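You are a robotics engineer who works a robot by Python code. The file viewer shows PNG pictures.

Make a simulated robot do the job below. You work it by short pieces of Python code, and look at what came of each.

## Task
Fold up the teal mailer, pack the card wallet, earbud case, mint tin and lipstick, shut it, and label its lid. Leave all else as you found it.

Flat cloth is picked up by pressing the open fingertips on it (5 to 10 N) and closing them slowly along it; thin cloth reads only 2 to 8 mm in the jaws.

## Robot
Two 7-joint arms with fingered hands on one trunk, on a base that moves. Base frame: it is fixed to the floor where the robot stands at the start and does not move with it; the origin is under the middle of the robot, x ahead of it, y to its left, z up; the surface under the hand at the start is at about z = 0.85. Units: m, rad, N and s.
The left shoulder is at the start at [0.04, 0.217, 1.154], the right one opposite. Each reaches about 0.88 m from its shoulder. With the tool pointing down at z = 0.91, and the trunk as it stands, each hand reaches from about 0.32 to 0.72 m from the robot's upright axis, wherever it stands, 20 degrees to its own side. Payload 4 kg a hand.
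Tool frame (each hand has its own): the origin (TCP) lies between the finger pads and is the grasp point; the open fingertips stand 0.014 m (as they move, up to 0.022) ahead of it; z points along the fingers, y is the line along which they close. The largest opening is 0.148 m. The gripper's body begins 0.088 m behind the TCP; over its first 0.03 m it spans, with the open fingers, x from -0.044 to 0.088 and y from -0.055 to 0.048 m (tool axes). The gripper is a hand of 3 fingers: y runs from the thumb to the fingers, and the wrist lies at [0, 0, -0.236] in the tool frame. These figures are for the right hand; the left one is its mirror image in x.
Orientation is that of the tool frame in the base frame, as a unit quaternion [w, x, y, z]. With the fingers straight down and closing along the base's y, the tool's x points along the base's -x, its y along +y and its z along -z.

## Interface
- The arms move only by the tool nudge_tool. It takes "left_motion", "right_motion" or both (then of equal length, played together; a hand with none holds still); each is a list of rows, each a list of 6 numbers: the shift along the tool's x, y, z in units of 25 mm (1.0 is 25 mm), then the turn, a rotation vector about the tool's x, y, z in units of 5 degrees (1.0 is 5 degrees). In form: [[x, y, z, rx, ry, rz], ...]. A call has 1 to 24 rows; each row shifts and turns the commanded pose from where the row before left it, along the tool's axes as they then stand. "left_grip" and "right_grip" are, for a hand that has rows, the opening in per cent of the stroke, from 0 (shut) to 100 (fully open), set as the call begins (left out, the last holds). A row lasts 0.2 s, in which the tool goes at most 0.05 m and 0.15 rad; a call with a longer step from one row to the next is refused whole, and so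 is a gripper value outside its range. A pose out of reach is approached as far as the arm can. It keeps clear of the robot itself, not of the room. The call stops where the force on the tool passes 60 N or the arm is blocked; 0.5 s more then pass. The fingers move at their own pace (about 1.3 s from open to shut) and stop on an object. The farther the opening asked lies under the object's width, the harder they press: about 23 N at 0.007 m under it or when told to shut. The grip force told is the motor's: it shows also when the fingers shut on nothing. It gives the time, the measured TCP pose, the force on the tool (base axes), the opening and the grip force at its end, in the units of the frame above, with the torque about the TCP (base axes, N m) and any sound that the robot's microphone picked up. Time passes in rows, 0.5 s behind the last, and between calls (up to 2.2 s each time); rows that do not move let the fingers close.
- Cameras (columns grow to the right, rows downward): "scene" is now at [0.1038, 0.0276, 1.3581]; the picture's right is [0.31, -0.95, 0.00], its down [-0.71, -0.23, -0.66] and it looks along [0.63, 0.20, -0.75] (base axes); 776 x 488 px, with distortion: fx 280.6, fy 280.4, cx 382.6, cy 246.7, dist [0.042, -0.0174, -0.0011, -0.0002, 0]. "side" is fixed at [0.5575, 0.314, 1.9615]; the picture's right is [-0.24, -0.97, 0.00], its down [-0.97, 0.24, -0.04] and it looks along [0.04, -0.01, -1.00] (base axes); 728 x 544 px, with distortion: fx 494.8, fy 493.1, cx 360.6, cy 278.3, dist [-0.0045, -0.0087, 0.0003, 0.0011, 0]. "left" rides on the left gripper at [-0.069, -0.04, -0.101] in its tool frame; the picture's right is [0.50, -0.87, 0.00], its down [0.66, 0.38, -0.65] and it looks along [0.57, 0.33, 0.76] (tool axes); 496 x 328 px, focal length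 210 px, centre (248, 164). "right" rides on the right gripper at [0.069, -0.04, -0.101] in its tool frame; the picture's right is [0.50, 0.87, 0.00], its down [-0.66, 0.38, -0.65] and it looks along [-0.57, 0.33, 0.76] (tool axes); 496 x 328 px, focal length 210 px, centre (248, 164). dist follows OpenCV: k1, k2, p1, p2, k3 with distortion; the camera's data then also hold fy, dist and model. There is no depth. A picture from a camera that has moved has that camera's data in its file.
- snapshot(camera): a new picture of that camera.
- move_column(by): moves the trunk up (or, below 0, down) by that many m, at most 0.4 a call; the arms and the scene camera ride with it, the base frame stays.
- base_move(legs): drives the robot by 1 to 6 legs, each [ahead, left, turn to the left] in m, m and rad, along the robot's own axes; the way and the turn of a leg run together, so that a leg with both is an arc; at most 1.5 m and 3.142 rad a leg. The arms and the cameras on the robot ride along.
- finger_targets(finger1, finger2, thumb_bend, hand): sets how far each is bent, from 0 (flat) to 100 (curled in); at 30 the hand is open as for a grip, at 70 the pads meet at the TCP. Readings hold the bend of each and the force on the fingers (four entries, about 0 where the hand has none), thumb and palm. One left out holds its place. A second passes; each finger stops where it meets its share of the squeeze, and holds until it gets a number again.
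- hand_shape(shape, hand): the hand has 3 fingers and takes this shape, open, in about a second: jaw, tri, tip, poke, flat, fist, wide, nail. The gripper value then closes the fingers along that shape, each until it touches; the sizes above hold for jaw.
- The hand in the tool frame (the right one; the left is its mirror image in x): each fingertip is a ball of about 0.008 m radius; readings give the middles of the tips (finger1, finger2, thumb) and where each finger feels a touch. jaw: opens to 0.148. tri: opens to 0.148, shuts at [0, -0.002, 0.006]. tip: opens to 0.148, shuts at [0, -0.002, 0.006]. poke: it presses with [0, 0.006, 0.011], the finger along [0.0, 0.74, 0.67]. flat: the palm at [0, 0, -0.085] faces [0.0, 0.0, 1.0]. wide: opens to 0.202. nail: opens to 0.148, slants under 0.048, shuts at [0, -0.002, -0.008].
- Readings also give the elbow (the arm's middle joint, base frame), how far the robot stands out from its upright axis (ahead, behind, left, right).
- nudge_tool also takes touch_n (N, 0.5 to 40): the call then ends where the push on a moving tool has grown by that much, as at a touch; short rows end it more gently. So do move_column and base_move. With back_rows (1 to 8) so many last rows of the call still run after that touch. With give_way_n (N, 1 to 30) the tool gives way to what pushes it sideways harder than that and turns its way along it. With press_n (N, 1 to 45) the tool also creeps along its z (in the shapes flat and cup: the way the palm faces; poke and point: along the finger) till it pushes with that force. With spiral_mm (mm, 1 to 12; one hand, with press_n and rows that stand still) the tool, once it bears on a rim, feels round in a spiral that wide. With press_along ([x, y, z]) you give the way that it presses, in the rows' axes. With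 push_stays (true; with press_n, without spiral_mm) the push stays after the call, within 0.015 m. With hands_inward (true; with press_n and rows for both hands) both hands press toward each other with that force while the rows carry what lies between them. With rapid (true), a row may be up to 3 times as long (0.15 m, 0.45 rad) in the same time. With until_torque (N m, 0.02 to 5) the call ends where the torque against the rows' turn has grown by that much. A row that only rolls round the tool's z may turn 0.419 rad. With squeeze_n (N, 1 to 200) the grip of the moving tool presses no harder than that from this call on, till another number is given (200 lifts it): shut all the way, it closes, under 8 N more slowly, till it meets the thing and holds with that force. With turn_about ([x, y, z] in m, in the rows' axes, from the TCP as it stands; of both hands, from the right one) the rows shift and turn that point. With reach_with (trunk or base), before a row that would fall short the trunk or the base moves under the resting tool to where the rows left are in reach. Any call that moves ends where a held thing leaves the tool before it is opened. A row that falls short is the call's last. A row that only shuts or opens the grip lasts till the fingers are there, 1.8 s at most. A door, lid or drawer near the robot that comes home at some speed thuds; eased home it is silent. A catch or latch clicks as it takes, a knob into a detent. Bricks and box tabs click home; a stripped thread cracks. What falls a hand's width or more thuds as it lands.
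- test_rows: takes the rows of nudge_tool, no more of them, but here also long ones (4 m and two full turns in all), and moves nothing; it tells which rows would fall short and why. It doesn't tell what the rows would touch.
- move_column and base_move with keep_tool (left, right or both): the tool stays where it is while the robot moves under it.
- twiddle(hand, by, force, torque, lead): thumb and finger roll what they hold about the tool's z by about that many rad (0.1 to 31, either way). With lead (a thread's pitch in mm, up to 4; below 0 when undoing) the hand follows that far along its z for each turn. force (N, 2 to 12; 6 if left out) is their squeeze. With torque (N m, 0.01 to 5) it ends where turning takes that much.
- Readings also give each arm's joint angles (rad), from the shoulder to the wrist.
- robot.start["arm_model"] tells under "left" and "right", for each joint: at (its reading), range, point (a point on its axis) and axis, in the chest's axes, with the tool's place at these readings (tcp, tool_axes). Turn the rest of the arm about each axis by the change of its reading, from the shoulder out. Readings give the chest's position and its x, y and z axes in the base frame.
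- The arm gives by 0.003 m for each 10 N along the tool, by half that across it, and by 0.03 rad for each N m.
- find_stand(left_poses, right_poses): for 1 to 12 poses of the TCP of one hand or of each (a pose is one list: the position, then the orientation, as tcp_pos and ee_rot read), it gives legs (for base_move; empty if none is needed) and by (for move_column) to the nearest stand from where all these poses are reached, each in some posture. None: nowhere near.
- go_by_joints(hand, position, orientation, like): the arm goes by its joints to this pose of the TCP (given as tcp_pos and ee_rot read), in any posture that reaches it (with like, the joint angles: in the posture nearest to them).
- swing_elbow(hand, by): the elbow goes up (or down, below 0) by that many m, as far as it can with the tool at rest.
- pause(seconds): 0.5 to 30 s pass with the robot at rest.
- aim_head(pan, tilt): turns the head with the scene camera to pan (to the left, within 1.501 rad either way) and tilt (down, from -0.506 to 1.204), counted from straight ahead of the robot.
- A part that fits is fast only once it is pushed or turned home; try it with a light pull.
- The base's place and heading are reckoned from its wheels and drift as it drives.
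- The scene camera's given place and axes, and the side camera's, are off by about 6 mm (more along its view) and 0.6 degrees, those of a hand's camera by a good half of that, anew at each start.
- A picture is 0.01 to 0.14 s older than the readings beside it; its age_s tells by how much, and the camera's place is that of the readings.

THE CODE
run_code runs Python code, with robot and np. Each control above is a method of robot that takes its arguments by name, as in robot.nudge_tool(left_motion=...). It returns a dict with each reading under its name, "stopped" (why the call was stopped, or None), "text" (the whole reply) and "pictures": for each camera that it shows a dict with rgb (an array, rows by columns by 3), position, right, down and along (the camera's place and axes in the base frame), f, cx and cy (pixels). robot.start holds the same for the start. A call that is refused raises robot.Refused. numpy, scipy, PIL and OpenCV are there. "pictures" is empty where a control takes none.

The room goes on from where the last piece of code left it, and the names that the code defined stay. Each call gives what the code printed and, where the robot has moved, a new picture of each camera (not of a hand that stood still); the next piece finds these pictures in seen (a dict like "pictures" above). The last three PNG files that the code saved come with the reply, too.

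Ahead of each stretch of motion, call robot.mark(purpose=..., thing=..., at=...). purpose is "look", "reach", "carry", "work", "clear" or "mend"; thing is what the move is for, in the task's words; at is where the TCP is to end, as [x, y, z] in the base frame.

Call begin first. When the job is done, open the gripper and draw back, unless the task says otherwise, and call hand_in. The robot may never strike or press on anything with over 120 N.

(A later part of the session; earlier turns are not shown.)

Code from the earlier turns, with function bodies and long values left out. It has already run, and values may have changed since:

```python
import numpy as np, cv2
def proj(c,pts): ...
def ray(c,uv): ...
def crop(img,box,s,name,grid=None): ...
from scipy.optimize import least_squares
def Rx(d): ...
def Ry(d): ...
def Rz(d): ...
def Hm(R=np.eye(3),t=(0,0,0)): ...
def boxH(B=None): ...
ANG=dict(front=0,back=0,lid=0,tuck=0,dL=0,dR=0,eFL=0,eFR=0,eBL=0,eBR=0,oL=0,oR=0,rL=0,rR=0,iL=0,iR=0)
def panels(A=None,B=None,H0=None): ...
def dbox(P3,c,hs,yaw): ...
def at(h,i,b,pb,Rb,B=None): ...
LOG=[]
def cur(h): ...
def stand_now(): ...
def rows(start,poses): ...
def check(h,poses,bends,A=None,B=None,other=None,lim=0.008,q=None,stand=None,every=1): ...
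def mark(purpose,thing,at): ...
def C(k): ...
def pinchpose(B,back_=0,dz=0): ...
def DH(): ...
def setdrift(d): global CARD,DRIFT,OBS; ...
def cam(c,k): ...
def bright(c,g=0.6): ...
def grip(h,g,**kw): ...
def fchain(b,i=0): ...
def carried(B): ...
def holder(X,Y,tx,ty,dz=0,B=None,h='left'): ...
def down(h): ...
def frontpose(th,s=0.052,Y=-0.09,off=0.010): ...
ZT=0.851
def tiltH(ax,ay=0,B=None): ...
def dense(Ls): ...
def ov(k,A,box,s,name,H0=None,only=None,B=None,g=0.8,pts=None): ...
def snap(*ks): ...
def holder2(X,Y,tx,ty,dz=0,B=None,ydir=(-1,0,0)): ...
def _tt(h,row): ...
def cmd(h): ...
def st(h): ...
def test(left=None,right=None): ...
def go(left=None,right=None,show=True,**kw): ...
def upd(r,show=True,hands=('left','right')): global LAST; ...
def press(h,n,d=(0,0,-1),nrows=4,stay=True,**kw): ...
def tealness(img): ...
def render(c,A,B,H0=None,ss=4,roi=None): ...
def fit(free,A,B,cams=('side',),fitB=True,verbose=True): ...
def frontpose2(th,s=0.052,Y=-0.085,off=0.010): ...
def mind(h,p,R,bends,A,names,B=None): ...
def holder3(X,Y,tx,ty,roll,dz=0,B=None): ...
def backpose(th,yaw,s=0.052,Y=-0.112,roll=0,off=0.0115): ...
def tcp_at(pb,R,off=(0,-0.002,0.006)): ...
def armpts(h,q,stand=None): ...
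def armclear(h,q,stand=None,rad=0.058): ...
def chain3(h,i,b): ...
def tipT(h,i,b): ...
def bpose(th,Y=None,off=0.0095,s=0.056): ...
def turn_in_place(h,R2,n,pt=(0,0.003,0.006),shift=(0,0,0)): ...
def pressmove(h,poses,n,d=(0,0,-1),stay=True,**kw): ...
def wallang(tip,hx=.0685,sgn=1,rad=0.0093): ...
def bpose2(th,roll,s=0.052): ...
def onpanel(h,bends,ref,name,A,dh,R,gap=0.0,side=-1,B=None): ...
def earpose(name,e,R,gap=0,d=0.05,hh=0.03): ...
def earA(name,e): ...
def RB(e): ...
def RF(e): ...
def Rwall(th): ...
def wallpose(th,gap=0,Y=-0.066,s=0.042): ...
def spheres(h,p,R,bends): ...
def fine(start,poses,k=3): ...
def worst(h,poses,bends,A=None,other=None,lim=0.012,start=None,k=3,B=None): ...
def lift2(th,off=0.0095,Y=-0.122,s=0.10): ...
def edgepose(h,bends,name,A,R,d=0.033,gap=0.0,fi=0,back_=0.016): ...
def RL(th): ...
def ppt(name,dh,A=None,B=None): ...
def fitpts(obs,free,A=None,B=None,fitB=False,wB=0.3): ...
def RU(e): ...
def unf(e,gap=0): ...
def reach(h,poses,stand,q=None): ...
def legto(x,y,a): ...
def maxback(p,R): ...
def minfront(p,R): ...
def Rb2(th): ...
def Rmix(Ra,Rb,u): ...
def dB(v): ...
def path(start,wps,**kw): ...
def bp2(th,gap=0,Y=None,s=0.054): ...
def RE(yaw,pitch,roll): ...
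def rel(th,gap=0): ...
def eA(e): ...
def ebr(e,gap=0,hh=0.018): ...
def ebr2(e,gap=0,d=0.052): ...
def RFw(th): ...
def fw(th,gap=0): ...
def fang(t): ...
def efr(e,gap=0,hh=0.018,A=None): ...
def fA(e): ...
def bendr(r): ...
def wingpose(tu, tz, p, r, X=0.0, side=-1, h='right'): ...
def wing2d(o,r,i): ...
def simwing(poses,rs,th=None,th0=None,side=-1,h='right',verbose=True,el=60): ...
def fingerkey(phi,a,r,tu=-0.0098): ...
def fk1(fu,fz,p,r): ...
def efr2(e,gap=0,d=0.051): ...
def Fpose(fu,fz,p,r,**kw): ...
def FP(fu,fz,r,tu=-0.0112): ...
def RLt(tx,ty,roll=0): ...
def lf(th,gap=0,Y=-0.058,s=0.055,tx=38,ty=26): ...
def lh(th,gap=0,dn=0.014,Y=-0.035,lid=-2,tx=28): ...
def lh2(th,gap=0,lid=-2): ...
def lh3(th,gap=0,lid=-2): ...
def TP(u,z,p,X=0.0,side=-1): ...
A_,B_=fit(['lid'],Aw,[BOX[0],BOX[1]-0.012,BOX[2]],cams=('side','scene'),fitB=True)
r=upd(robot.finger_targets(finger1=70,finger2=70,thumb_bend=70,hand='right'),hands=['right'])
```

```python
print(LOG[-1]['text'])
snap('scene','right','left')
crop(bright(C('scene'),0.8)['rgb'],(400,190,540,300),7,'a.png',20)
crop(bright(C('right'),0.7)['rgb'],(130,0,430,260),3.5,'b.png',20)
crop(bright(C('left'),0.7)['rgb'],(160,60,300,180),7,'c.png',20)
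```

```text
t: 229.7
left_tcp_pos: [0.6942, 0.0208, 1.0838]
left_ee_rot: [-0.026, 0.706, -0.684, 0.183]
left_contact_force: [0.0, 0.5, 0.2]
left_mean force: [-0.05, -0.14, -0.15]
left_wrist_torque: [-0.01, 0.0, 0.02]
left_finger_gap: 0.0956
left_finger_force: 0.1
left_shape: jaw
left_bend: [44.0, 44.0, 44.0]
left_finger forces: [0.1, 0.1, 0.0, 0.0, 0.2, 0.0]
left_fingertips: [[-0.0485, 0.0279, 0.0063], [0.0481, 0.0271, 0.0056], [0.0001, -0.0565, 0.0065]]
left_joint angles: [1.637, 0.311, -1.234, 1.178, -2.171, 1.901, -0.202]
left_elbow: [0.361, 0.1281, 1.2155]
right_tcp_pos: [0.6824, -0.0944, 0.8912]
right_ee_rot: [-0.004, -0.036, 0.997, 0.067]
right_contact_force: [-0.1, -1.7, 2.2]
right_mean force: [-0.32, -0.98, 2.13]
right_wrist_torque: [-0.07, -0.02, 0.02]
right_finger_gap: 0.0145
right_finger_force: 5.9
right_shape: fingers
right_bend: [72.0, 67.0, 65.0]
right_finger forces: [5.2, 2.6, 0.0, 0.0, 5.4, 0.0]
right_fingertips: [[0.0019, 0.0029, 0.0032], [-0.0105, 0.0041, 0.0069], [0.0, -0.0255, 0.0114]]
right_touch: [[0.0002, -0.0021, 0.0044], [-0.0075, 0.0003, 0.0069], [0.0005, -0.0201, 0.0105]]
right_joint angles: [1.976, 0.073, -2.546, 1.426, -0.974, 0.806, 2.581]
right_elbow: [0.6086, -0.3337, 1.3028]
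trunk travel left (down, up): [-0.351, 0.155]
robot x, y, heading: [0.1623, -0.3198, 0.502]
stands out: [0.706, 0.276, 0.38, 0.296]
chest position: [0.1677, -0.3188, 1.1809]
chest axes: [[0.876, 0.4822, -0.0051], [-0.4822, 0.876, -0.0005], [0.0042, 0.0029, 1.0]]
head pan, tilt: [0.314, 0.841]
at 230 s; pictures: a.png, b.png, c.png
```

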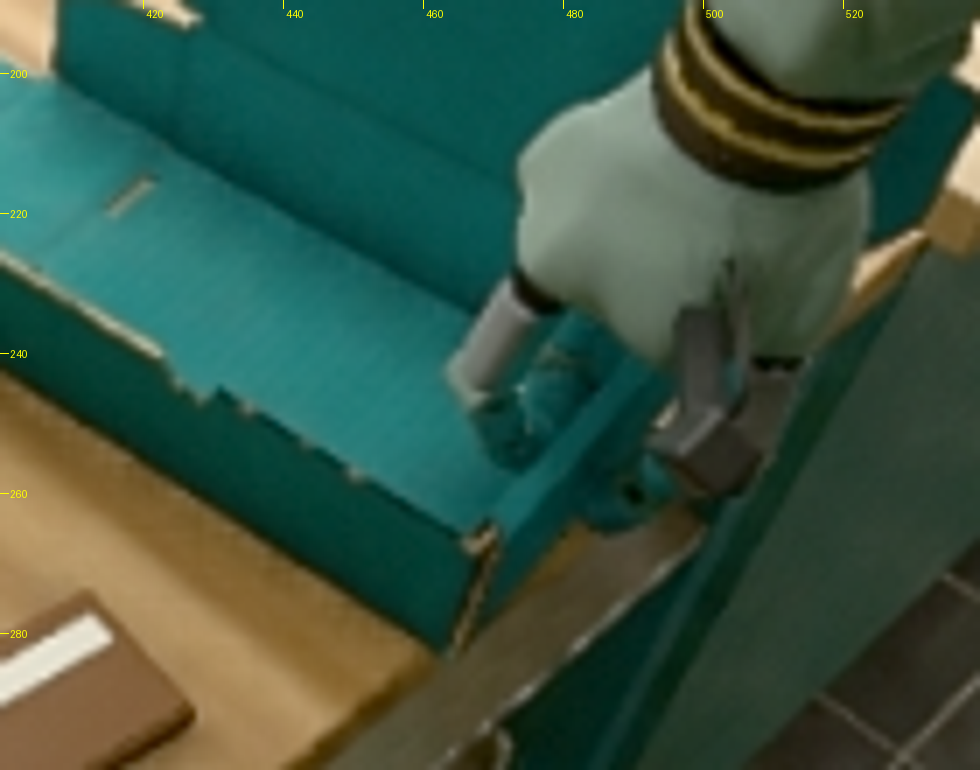

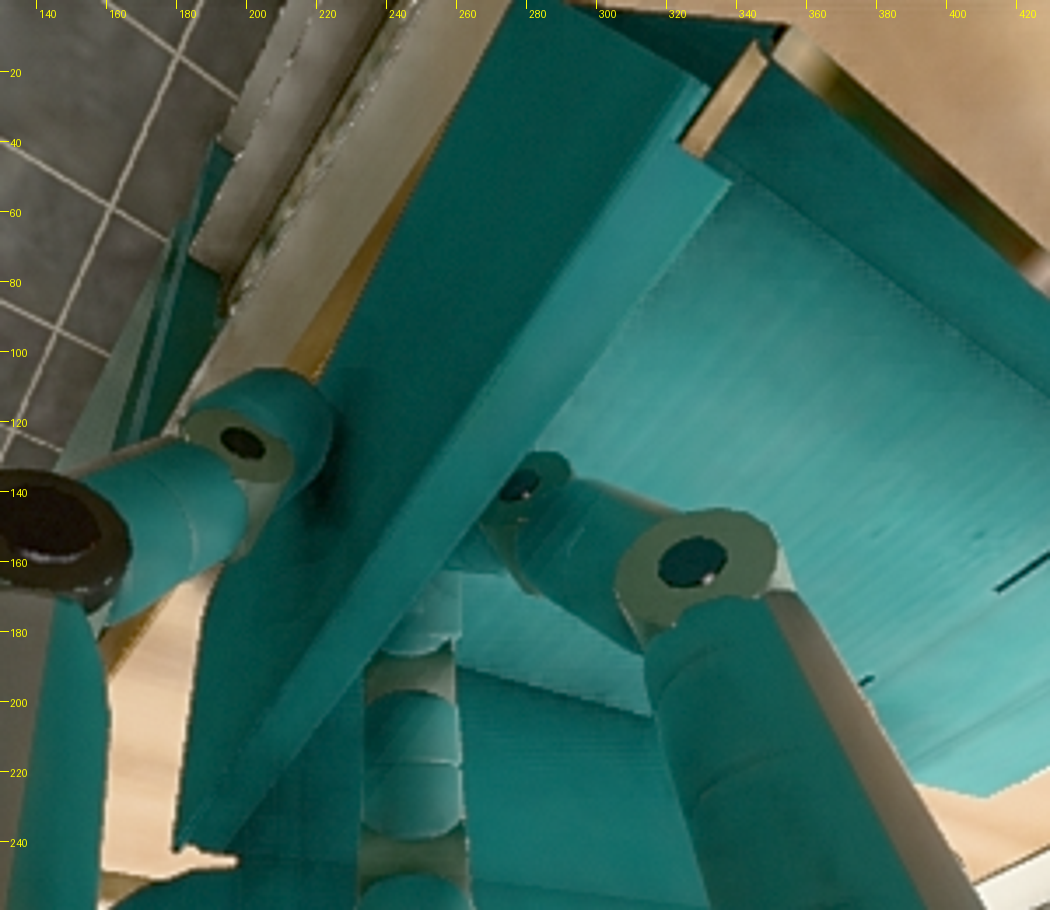

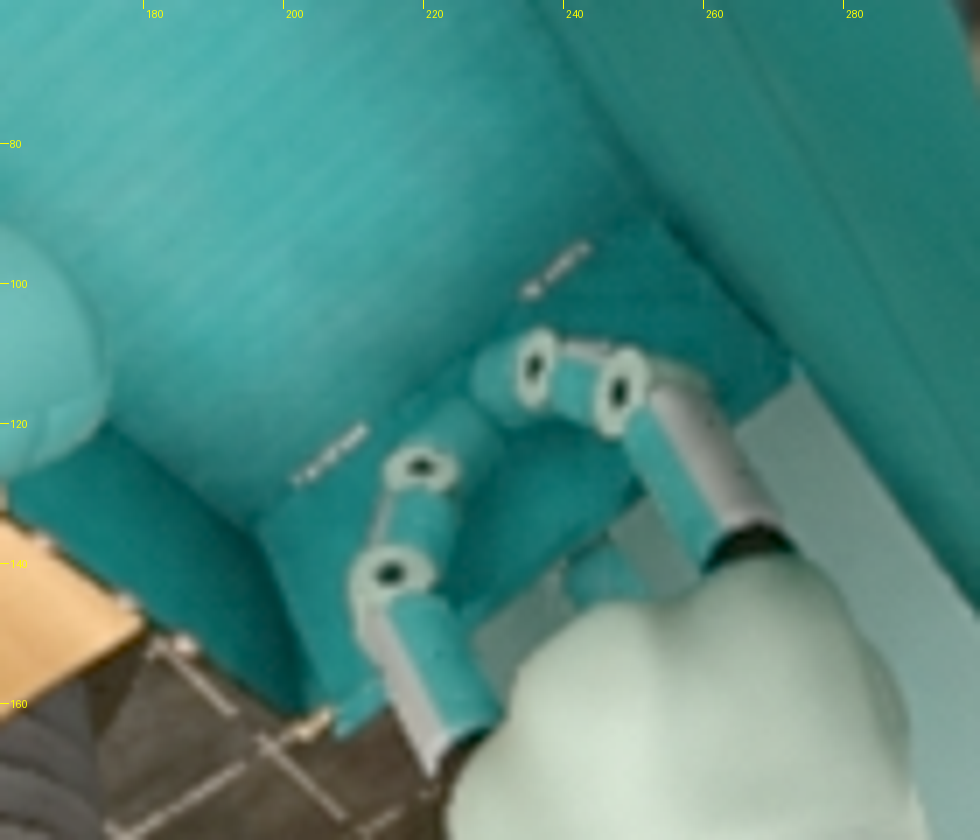

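```python
r=upd(robot.finger_targets(finger1=73,finger2=71,thumb_bend=74,hand='right'),hands=['right'])
print(r['right_fingertips'],r.get('right_touch'),r['right_finger_force'])
snap('scene','right','left')
crop(bright(C('right'),0.7)['rgb'],(130,0,430,260),3.5,'b.png',20)
crop(bright(C('left'),0.7)['rgb'],(160,60,300,180),7,'c.png',20)
```

```text
t 230.7 stopped: None
  ( left [0.6944, 0.0207, 1.0838] F [0.2, -0.1, 0.2] )
  right p [0.6832, -0.0937, 0.89] F [-0.2, 0.0, 0.2] T [-0.07, 0.01, -0.03] gap 0.0063 bend [71.0, 71.0, 67.0] ff [11.5, 9.2, 0.1, 0.0, 13.7, 0.0] q [ 1.98  0.07 -2.55  1.43 -0.97  0.8   2.58]
[[0.007, 0.0021, 0.0025], [-0.0045, 0.0041, 0.005], [-0.0001, -0.0182, 0.008]] [[0.0041, -0.0013, 0.0034], [-0.0033, 0.0005, 0.0043], [0.0013, -0.0138, 0.0088]] 16.9
at 231 s; pictures: scene, right, side, b.png, c.png
```

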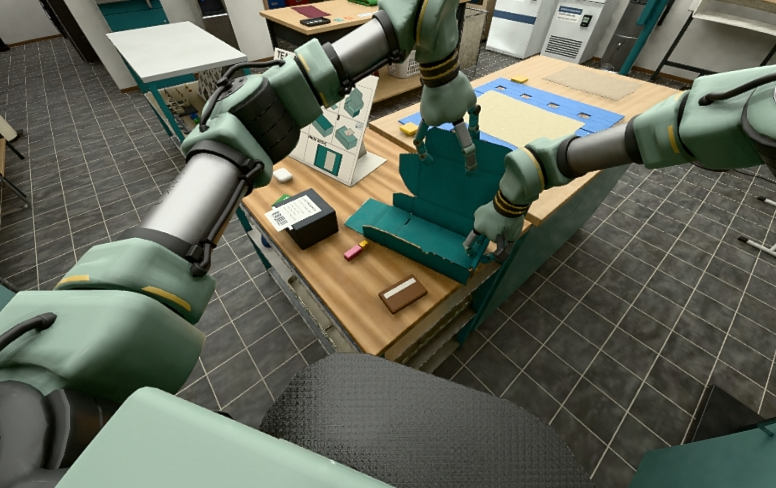

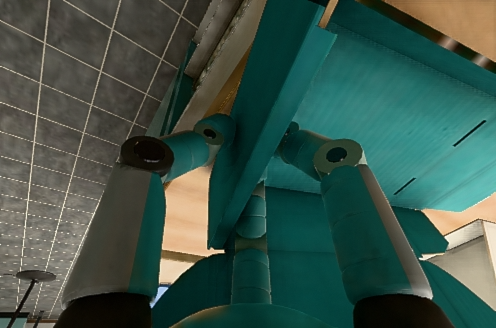

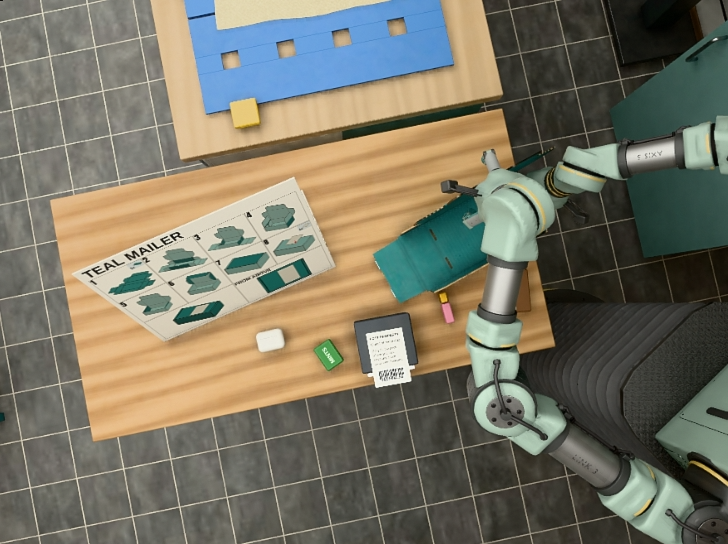

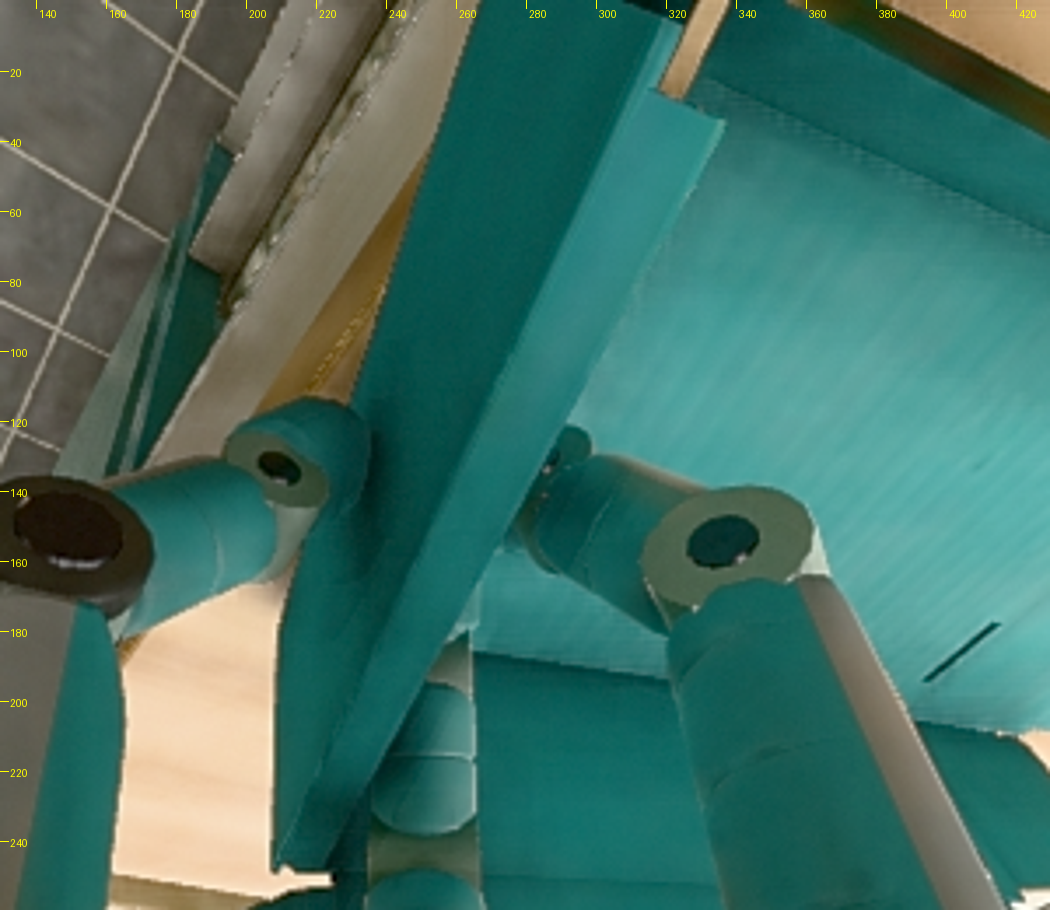

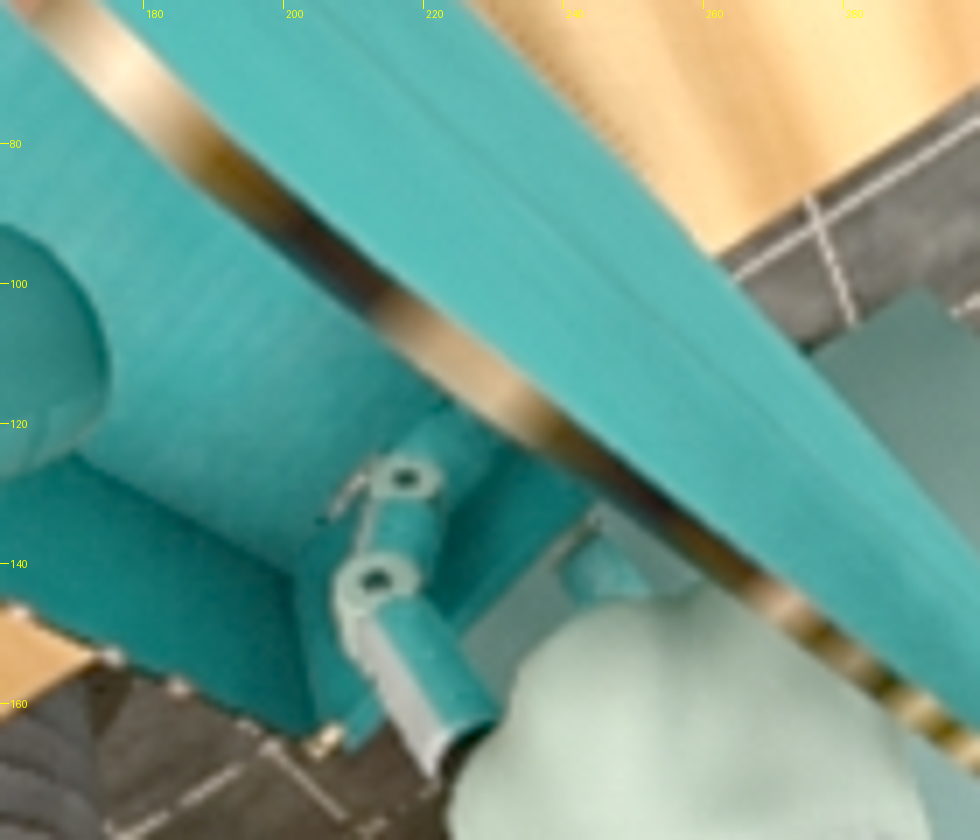

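```python
crop(bright(C('scene'),0.8)['rgb'],(330,120,570,300),4.5,'a.png',20)
crop(bright(C('side'),0.7)['rgb'],(350,130,580,330),4.5,'b.png',20)
crop(bright(C('left'),0.7)['rgb'],(0,0,496,328),2,'c.png',20)
```

```text
at 231 s; pictures: a.png, b.png, c.png
```

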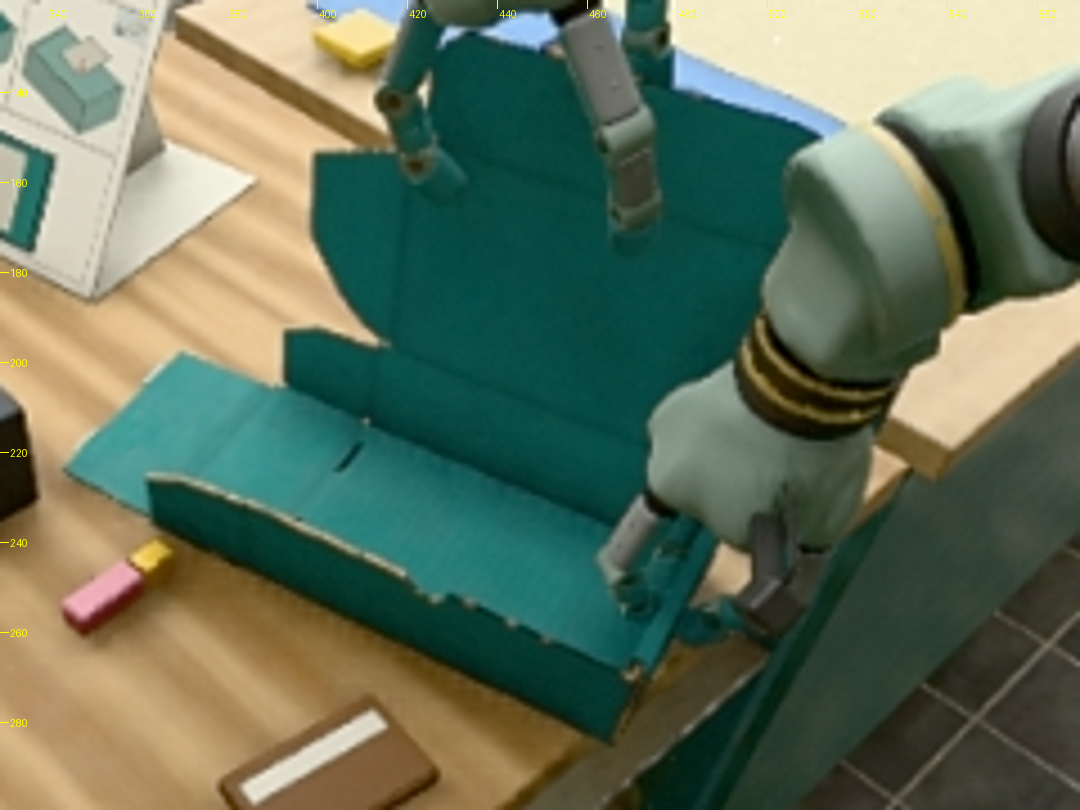

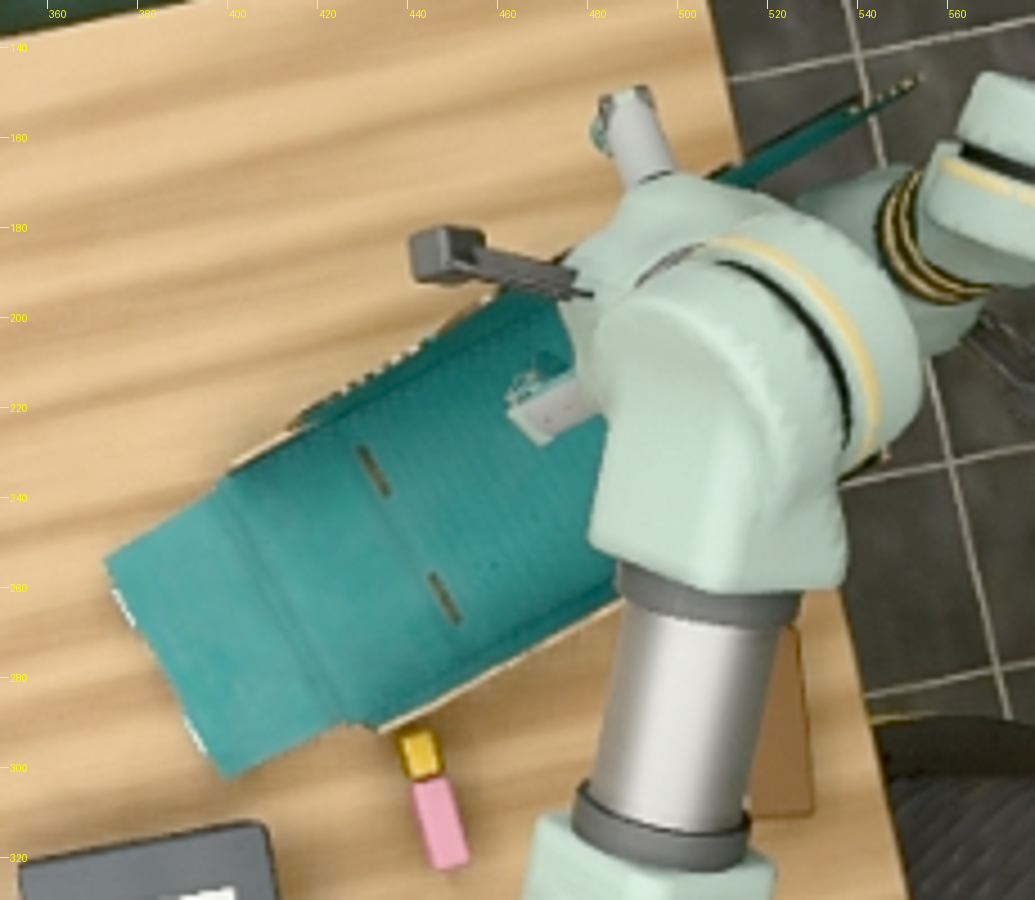

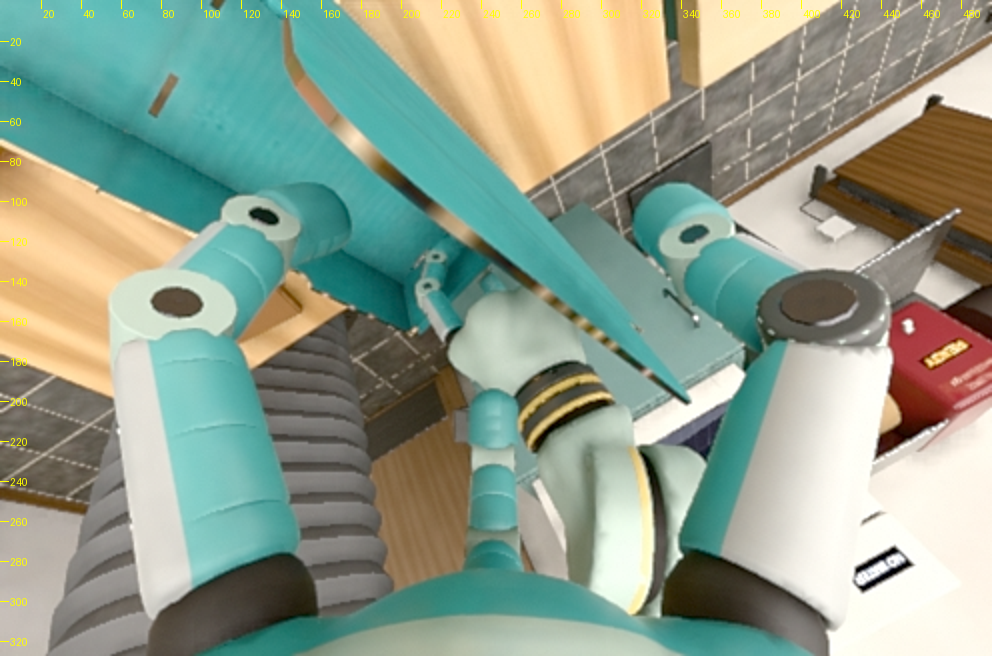

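```python
def cp(box,s,X,Y): return (X/s+box[0]-.5,Y/s+box[1]-.5)
def H6(B): 
    # B=[x,y,yaw,(roll about X, pitch about Y, dz)]
    B=list(B)+[0]*(6-len(B))
    return Hm(Rz(B[2])@Rx(B[3])@Ry(B[4]),(B[0],B[1],ZT+B[5]))
def fit6(obs,free,A,B,w=(0.02,0.02,0.05,0.1,0.3,0.1),wA=0.02):
    A={**ANG,**A}; B=np.array(list(B)+[0]*(6-len(B)),float); sc=np.array([1e-3,1e-3,1,1,1,1e-3])
    def un(x): return {**A,**dict(zip(free,x[:-6]))},B+x[-6:]*sc
    x0=np.r_[[A[k] for k in free],np.zeros(6)]
    def f(x):
        A2,B2=un(x); P=panels(A2,H0=H6(B2)); o=[]
        for k,name,dh,uv in obs:
            c=C(k) if isinstance(k,str) else k; M=P[name][0]
            o+=list(np.ravel(proj(c,[M[:3,3]+M[:3,:2]@np.array(dh)]))-np.array(uv))
        return np.r_[o,np.array(w)*x[-6:],wA*(x-x0)[:-6]]
    s=least_squares(f,x0); A2,B2=un(s.x)
    print({k:round(A2[k],1) for k in free},np.round(B2,4),'res',np.round(s.fun[:2*len(obs)],1))
    return A2,list(B2)
S=lambda X,Y:cp((350,130),4.5,X,Y); Q=lambda X,Y:cp((330,120),4.5,X,Y)
obs=[('side','iL',(.062,-.063),S(105,562)),('side','iL',(.062,.063),S(228,778)),
('side','base',(.046,.1),S(362,447)),('side','base',(.022,.1),S(388,494)),('side','base',(-.022,.1),S(432,573)),('side','base',(-.046,.1),S(459,622)),
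('scene','iL',(.062,-.063),Q(181,351)),('scene','iL',(.062,.063),Q(64,469)),('scene','front',(0,.1045),Q(612,742)),('scene','front',(.065,.1045),Q(636,670)),
('scene','eFL',(.065,.046),Q(148,477)),('scene','eFL',(.065,.003),Q(153,525)),('scene','eBL',(.065,-.046),Q(284,332)),('scene','eBL',(.065,-.003),Q(285,383)),
('scene','base',(.046,.1),Q(358,444)),('scene','base',(.022,.1),Q(337,472)),('scene','dL',(.057,-.106),Q(314,153)),('scene','back',(0,.1045),Q(366,422))]
A_,B6=fit6(obs,['front','back','lid','oL'],A_,[0.66,0.0,17])
```

```text
{'front': np.float64(86.9), 'back': np.float64(85.8), 'lid': np.float64(4.9), 'oL': np.float64(1.1)} [ 0.6547  0.0012 15.1766  0.4869 -1.6985  0.0021] res [-0.3 -1.  -0.2  0.1  1.3  0.8  0.7 -0.3  0.4 -0.9 -0.4 -2.5 -1.  -0.1 -1.   0.4 -0.8 -0.4  0.   0.3 -0.1 -0.5  0.5 -0.3 -0.7 -0.9 -1.7  0.2 -0.3  1.4  0.1
  0.6 -0.3 -0.3  0.4  0.7]
at 231 s; pictures: none, as the robot has not moved
```

```python
p,R=st('right'); print(p,cur('right')[0])
tgt=p+np.array([0.010,0.02,0.0])
mark('work','teal mailer: right inner wall tabs',tgt-[0,0,0.004])
P=path((p,R),[(tgt,R)],step=0.007)
r=go(right=P)
r=press('right',14,nrows=6,stay=True)
print(r['right_fingertips'],r.get('right_touch'))
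```

```text
[ 0.6832 -0.0937  0.8903] [ 0.6832 -0.0937  0.89  ]
t 232.0 stopped: None
  ( left [0.6946, 0.0207, 1.0836] F [0.1, 0.3, 0.3] )
  right p [0.6928, -0.0724, 0.8905] F [-0.2, 0.7, -1.2] T [-0.08, -0.02, 0.03] gap 0.0063 bend [71.0, 71.0, 67.0] ff [11.9, 9.4, 0.0, 0.1, 14.3, 0.1] q [ 1.9   0.08 -2.43  1.31 -1.11  0.94  2.57]
   right miss mm [-0.4  1.3  0.2] deg [-0.3  0.2  0.2] elbow [0.6179, -0.3331, 1.275]
t 233.3 stopped: None
  ( left [0.6928, 0.0201, 1.0842] F [0.1, -0.3, 0.5] )
  right p [0.6929, -0.0732, 0.8873] F [-0.8, -0.1, 13.3] T [-0.18, 0.0, 0.01] gap 0.0063 bend [71.0, 71.0, 67.0] ff [14.2, 11.0, 0.0, 0.0, 17.6, 0.0] q [ 1.89  0.08 -2.44  1.3  -1.12  0.92  2.58]
[[0.0066, 0.0024, 0.0023], [-0.0045, 0.0041, 0.005], [0.0009, -0.0173, 0.0086]] [[0.0038, -0.0021, 0.0026], [-0.0031, 0.0013, 0.0038], [0.0012, -0.0131, 0.0072]]
at 233 s; pictures: scene, right, side
```

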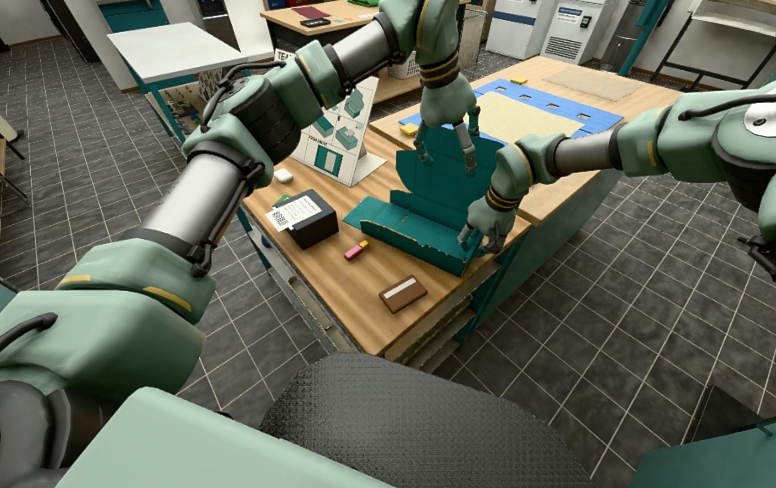

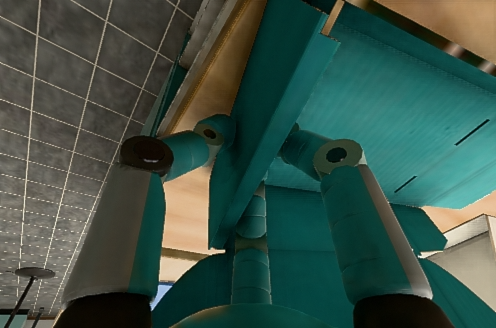

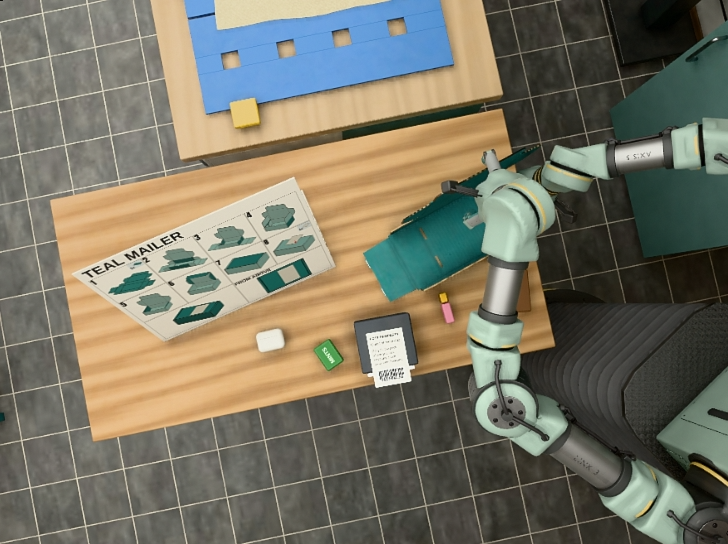

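```python
for r in LOG[-5:]:
    print(r['t'],[k for k in r if not k.startswith(('left','right'))])
    print([l for l in r['text'].split('\n') if 'ound' in l or 'click' in l])
snap('scene','right','left')
crop(bright(C('scene'),0.7)['rgb'],(430,215,510,285),12,'a.png',10)
crop(bright(C('right'),0.7)['rgb'],(190,0,400,260),4,'b.png',20)
crop(bright(C('left'),0.7)['rgb'],(150,60,290,180),7,'c.png',20)
```

```text
228.7 ['stopped', 'text', 't', 'trunk travel left (down, up)', 'robot x, y, heading', 'stands out', 'chest position', 'chest axes', 'head pan, tilt', 'pictures']
[]
229.7 ['stopped', 'text', 't', 'trunk travel left (down, up)', 'robot x, y, heading', 'stands out', 'chest position', 'chest axes', 'head pan, tilt', 'pictures']
[]
230.7 ['stopped', 'text', 't', 'trunk travel left (down, up)', 'robot x, y, heading', 'stands out', 'chest position', 'chest axes', 'head pan, tilt', 'pictures']
[]
232.0 ['stopped', 'text', 't', 'trunk travel left (down, up)', 'robot x, y, heading', 'stands out', 'chest position', 'chest axes', 'head pan, tilt', 'pictures']
[]
233.3 ['stopped', 'text', 't', 'trunk travel left (down, up)', 'robot x, y, heading', 'stands out', 'chest position', 'chest axes', 'head pan, tilt', 'pictures']
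[]
at 233 s; pictures: a.png, b.png, c.png
```

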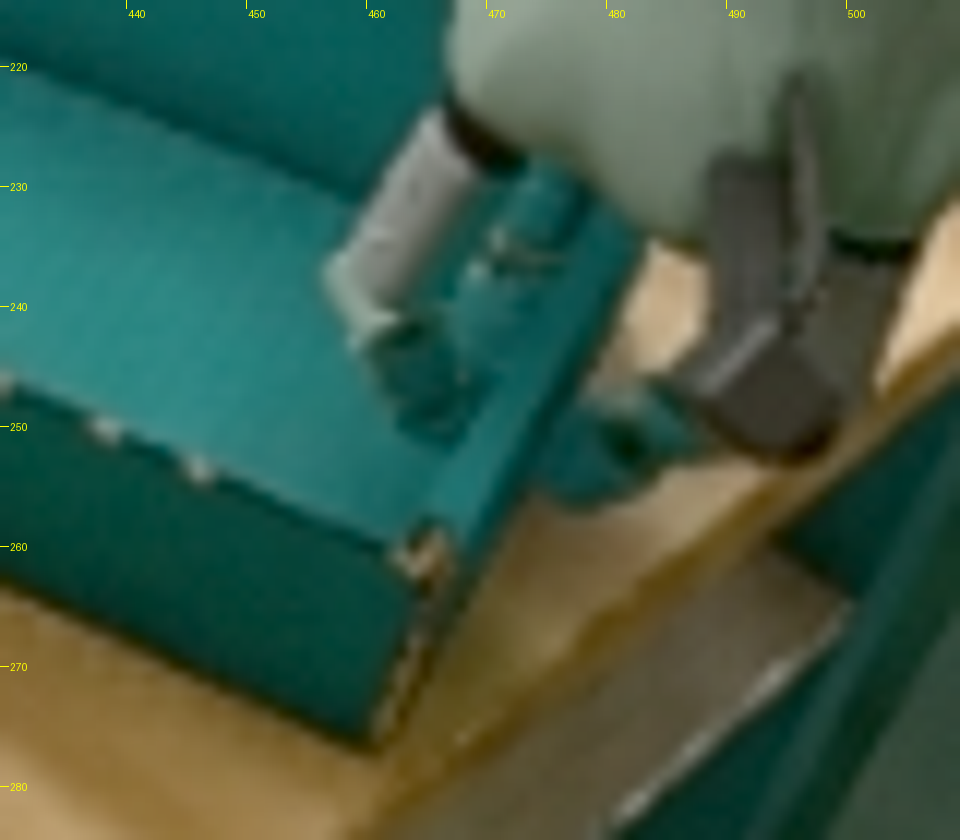

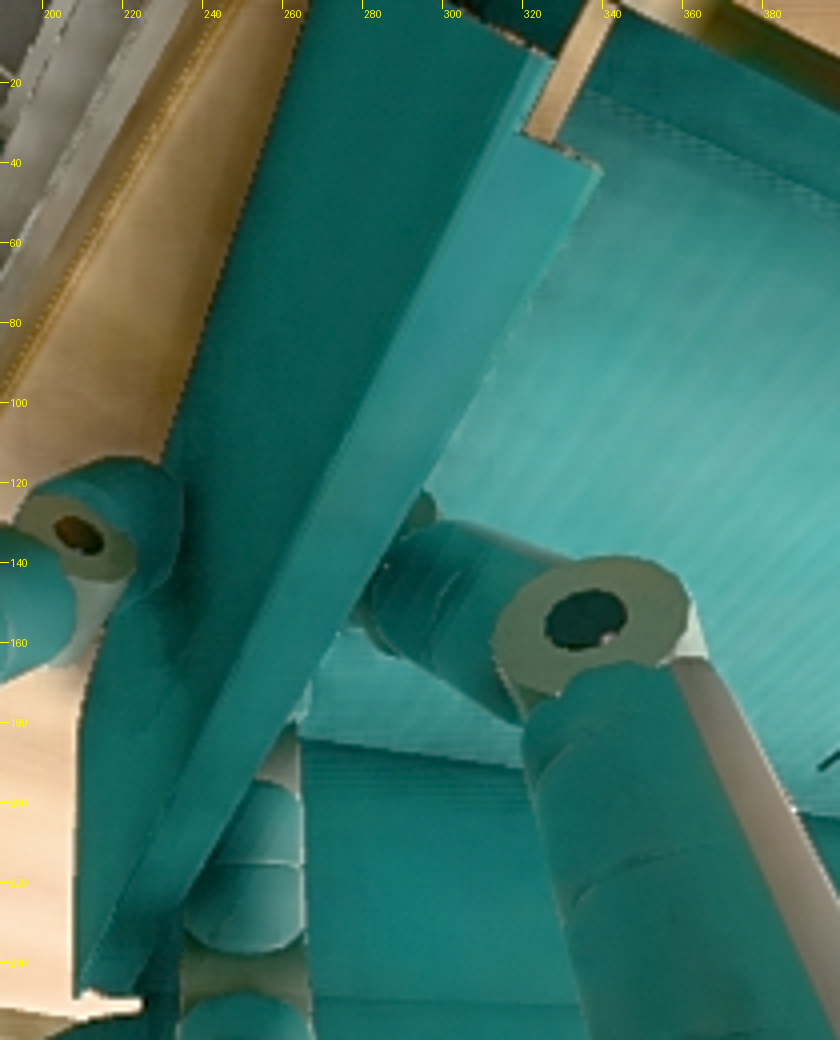

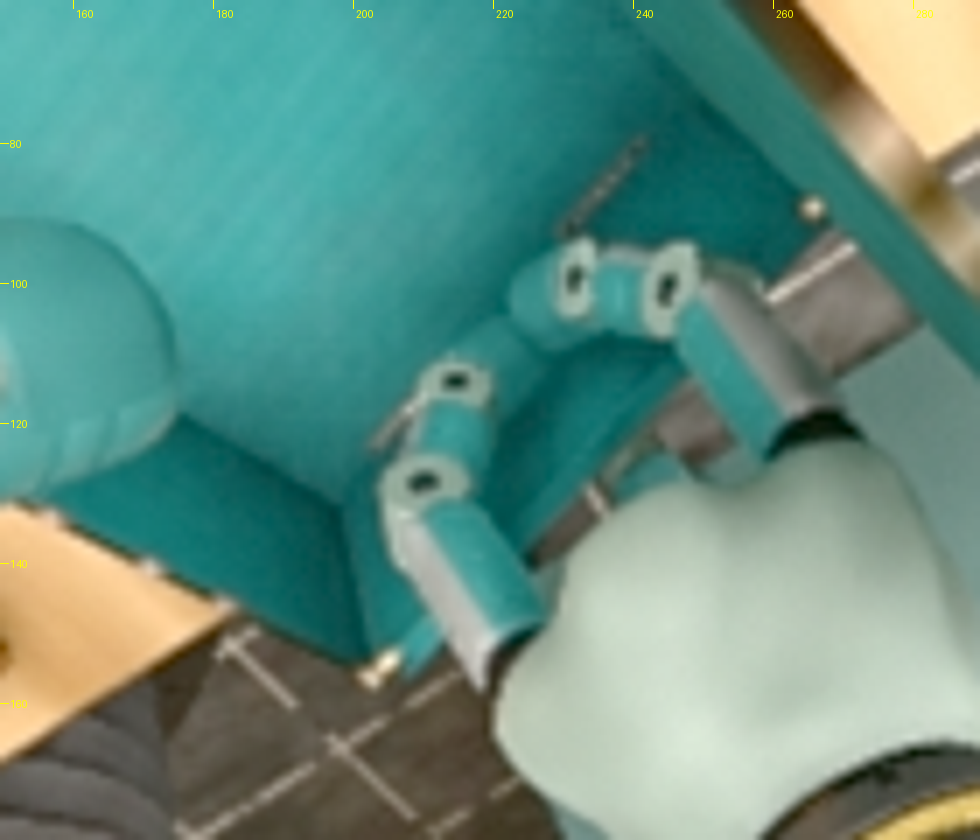

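```python
A_.update(oR=90,rR=60,iR=120,oL=0)
A_,B_=fit(['oL'],A_,[0.6647,0.0215,15.2],cams=('side','scene'))
Rr=lambda X,Y:cp((190,0),4,X,Y)
c=C('right')
def onX(c,uv,X,B):
    Hb=np.linalg.inv(boxH(B)); o=(Hb@np.r_[c['position'],1])[:3]; d=Hb[:3,:3]@np.ravel(ray(c,uv)[-1] if isinstance(ray(c,uv),tuple) else ray(c,uv))
    return o+d*(X-o[0])/d[0]
for X in (-0.060,-0.0635,-0.067):
    print(X,[np.round(onX(c,Rr(*q),X,B_),4) for q in [(521,131),(601,169),(553,58)]])
for X in (0.0635,0.067):
    print(X,[np.round(onX(c,Rr(*q),X,B_),4) for q in [(88,988),(138,997)]])
ov('right',A_,(150,0,450,300),3.2,'b.png',B=B_,only=['oR','rR','iR','front','back','base','eFR'])
ov('left',A_,(120,30,320,200),5,'c.png',B=B_,only=['oR','rR','iR','front','back','base','eFR'])
```

```text
box [ 0.6593  0.0206 14.1851] {'front': 86.9, 'back': 85.8, 'lid': 4.9, 'tuck': 0.0, 'dL': 0.0, 'dR': 0.0, 'eFL': 0.0, 'eFR': 90.0, 'eBL': 0.0, 'eBR': 90.0, 'oL': -0.3, 'oR': 90.0, 'rL': 0.0, 'rR': 60.0, 'iL': 0.0, 'iR': 120.0}
-0.06 [array([-0.06  , -0.1131,  0.0768]), array([-0.06  , -0.1083,  0.0783]), array([-0.06  , -0.0095, -0.1391])]
-0.0635 [array([-0.0635, -0.1336,  0.1189]), array([-0.0635, -0.1327,  0.1192]), array([-0.0635, -0.1134,  0.0767])]
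-0.067 [array([-0.067 , -0.1541,  0.161 ]), array([-0.067 , -0.1571,  0.1601]), array([-0.067 , -0.2172,  0.2925])]
0.0635 [array([ 0.0635, -0.1096,  0.0708]), array([ 0.0635, -0.1015,  0.0719])]
0.067 [array([ 0.067 , -0.1088,  0.0692]), array([ 0.067 , -0.1005,  0.0704])]
at 233 s; pictures: b.png, c.png
```

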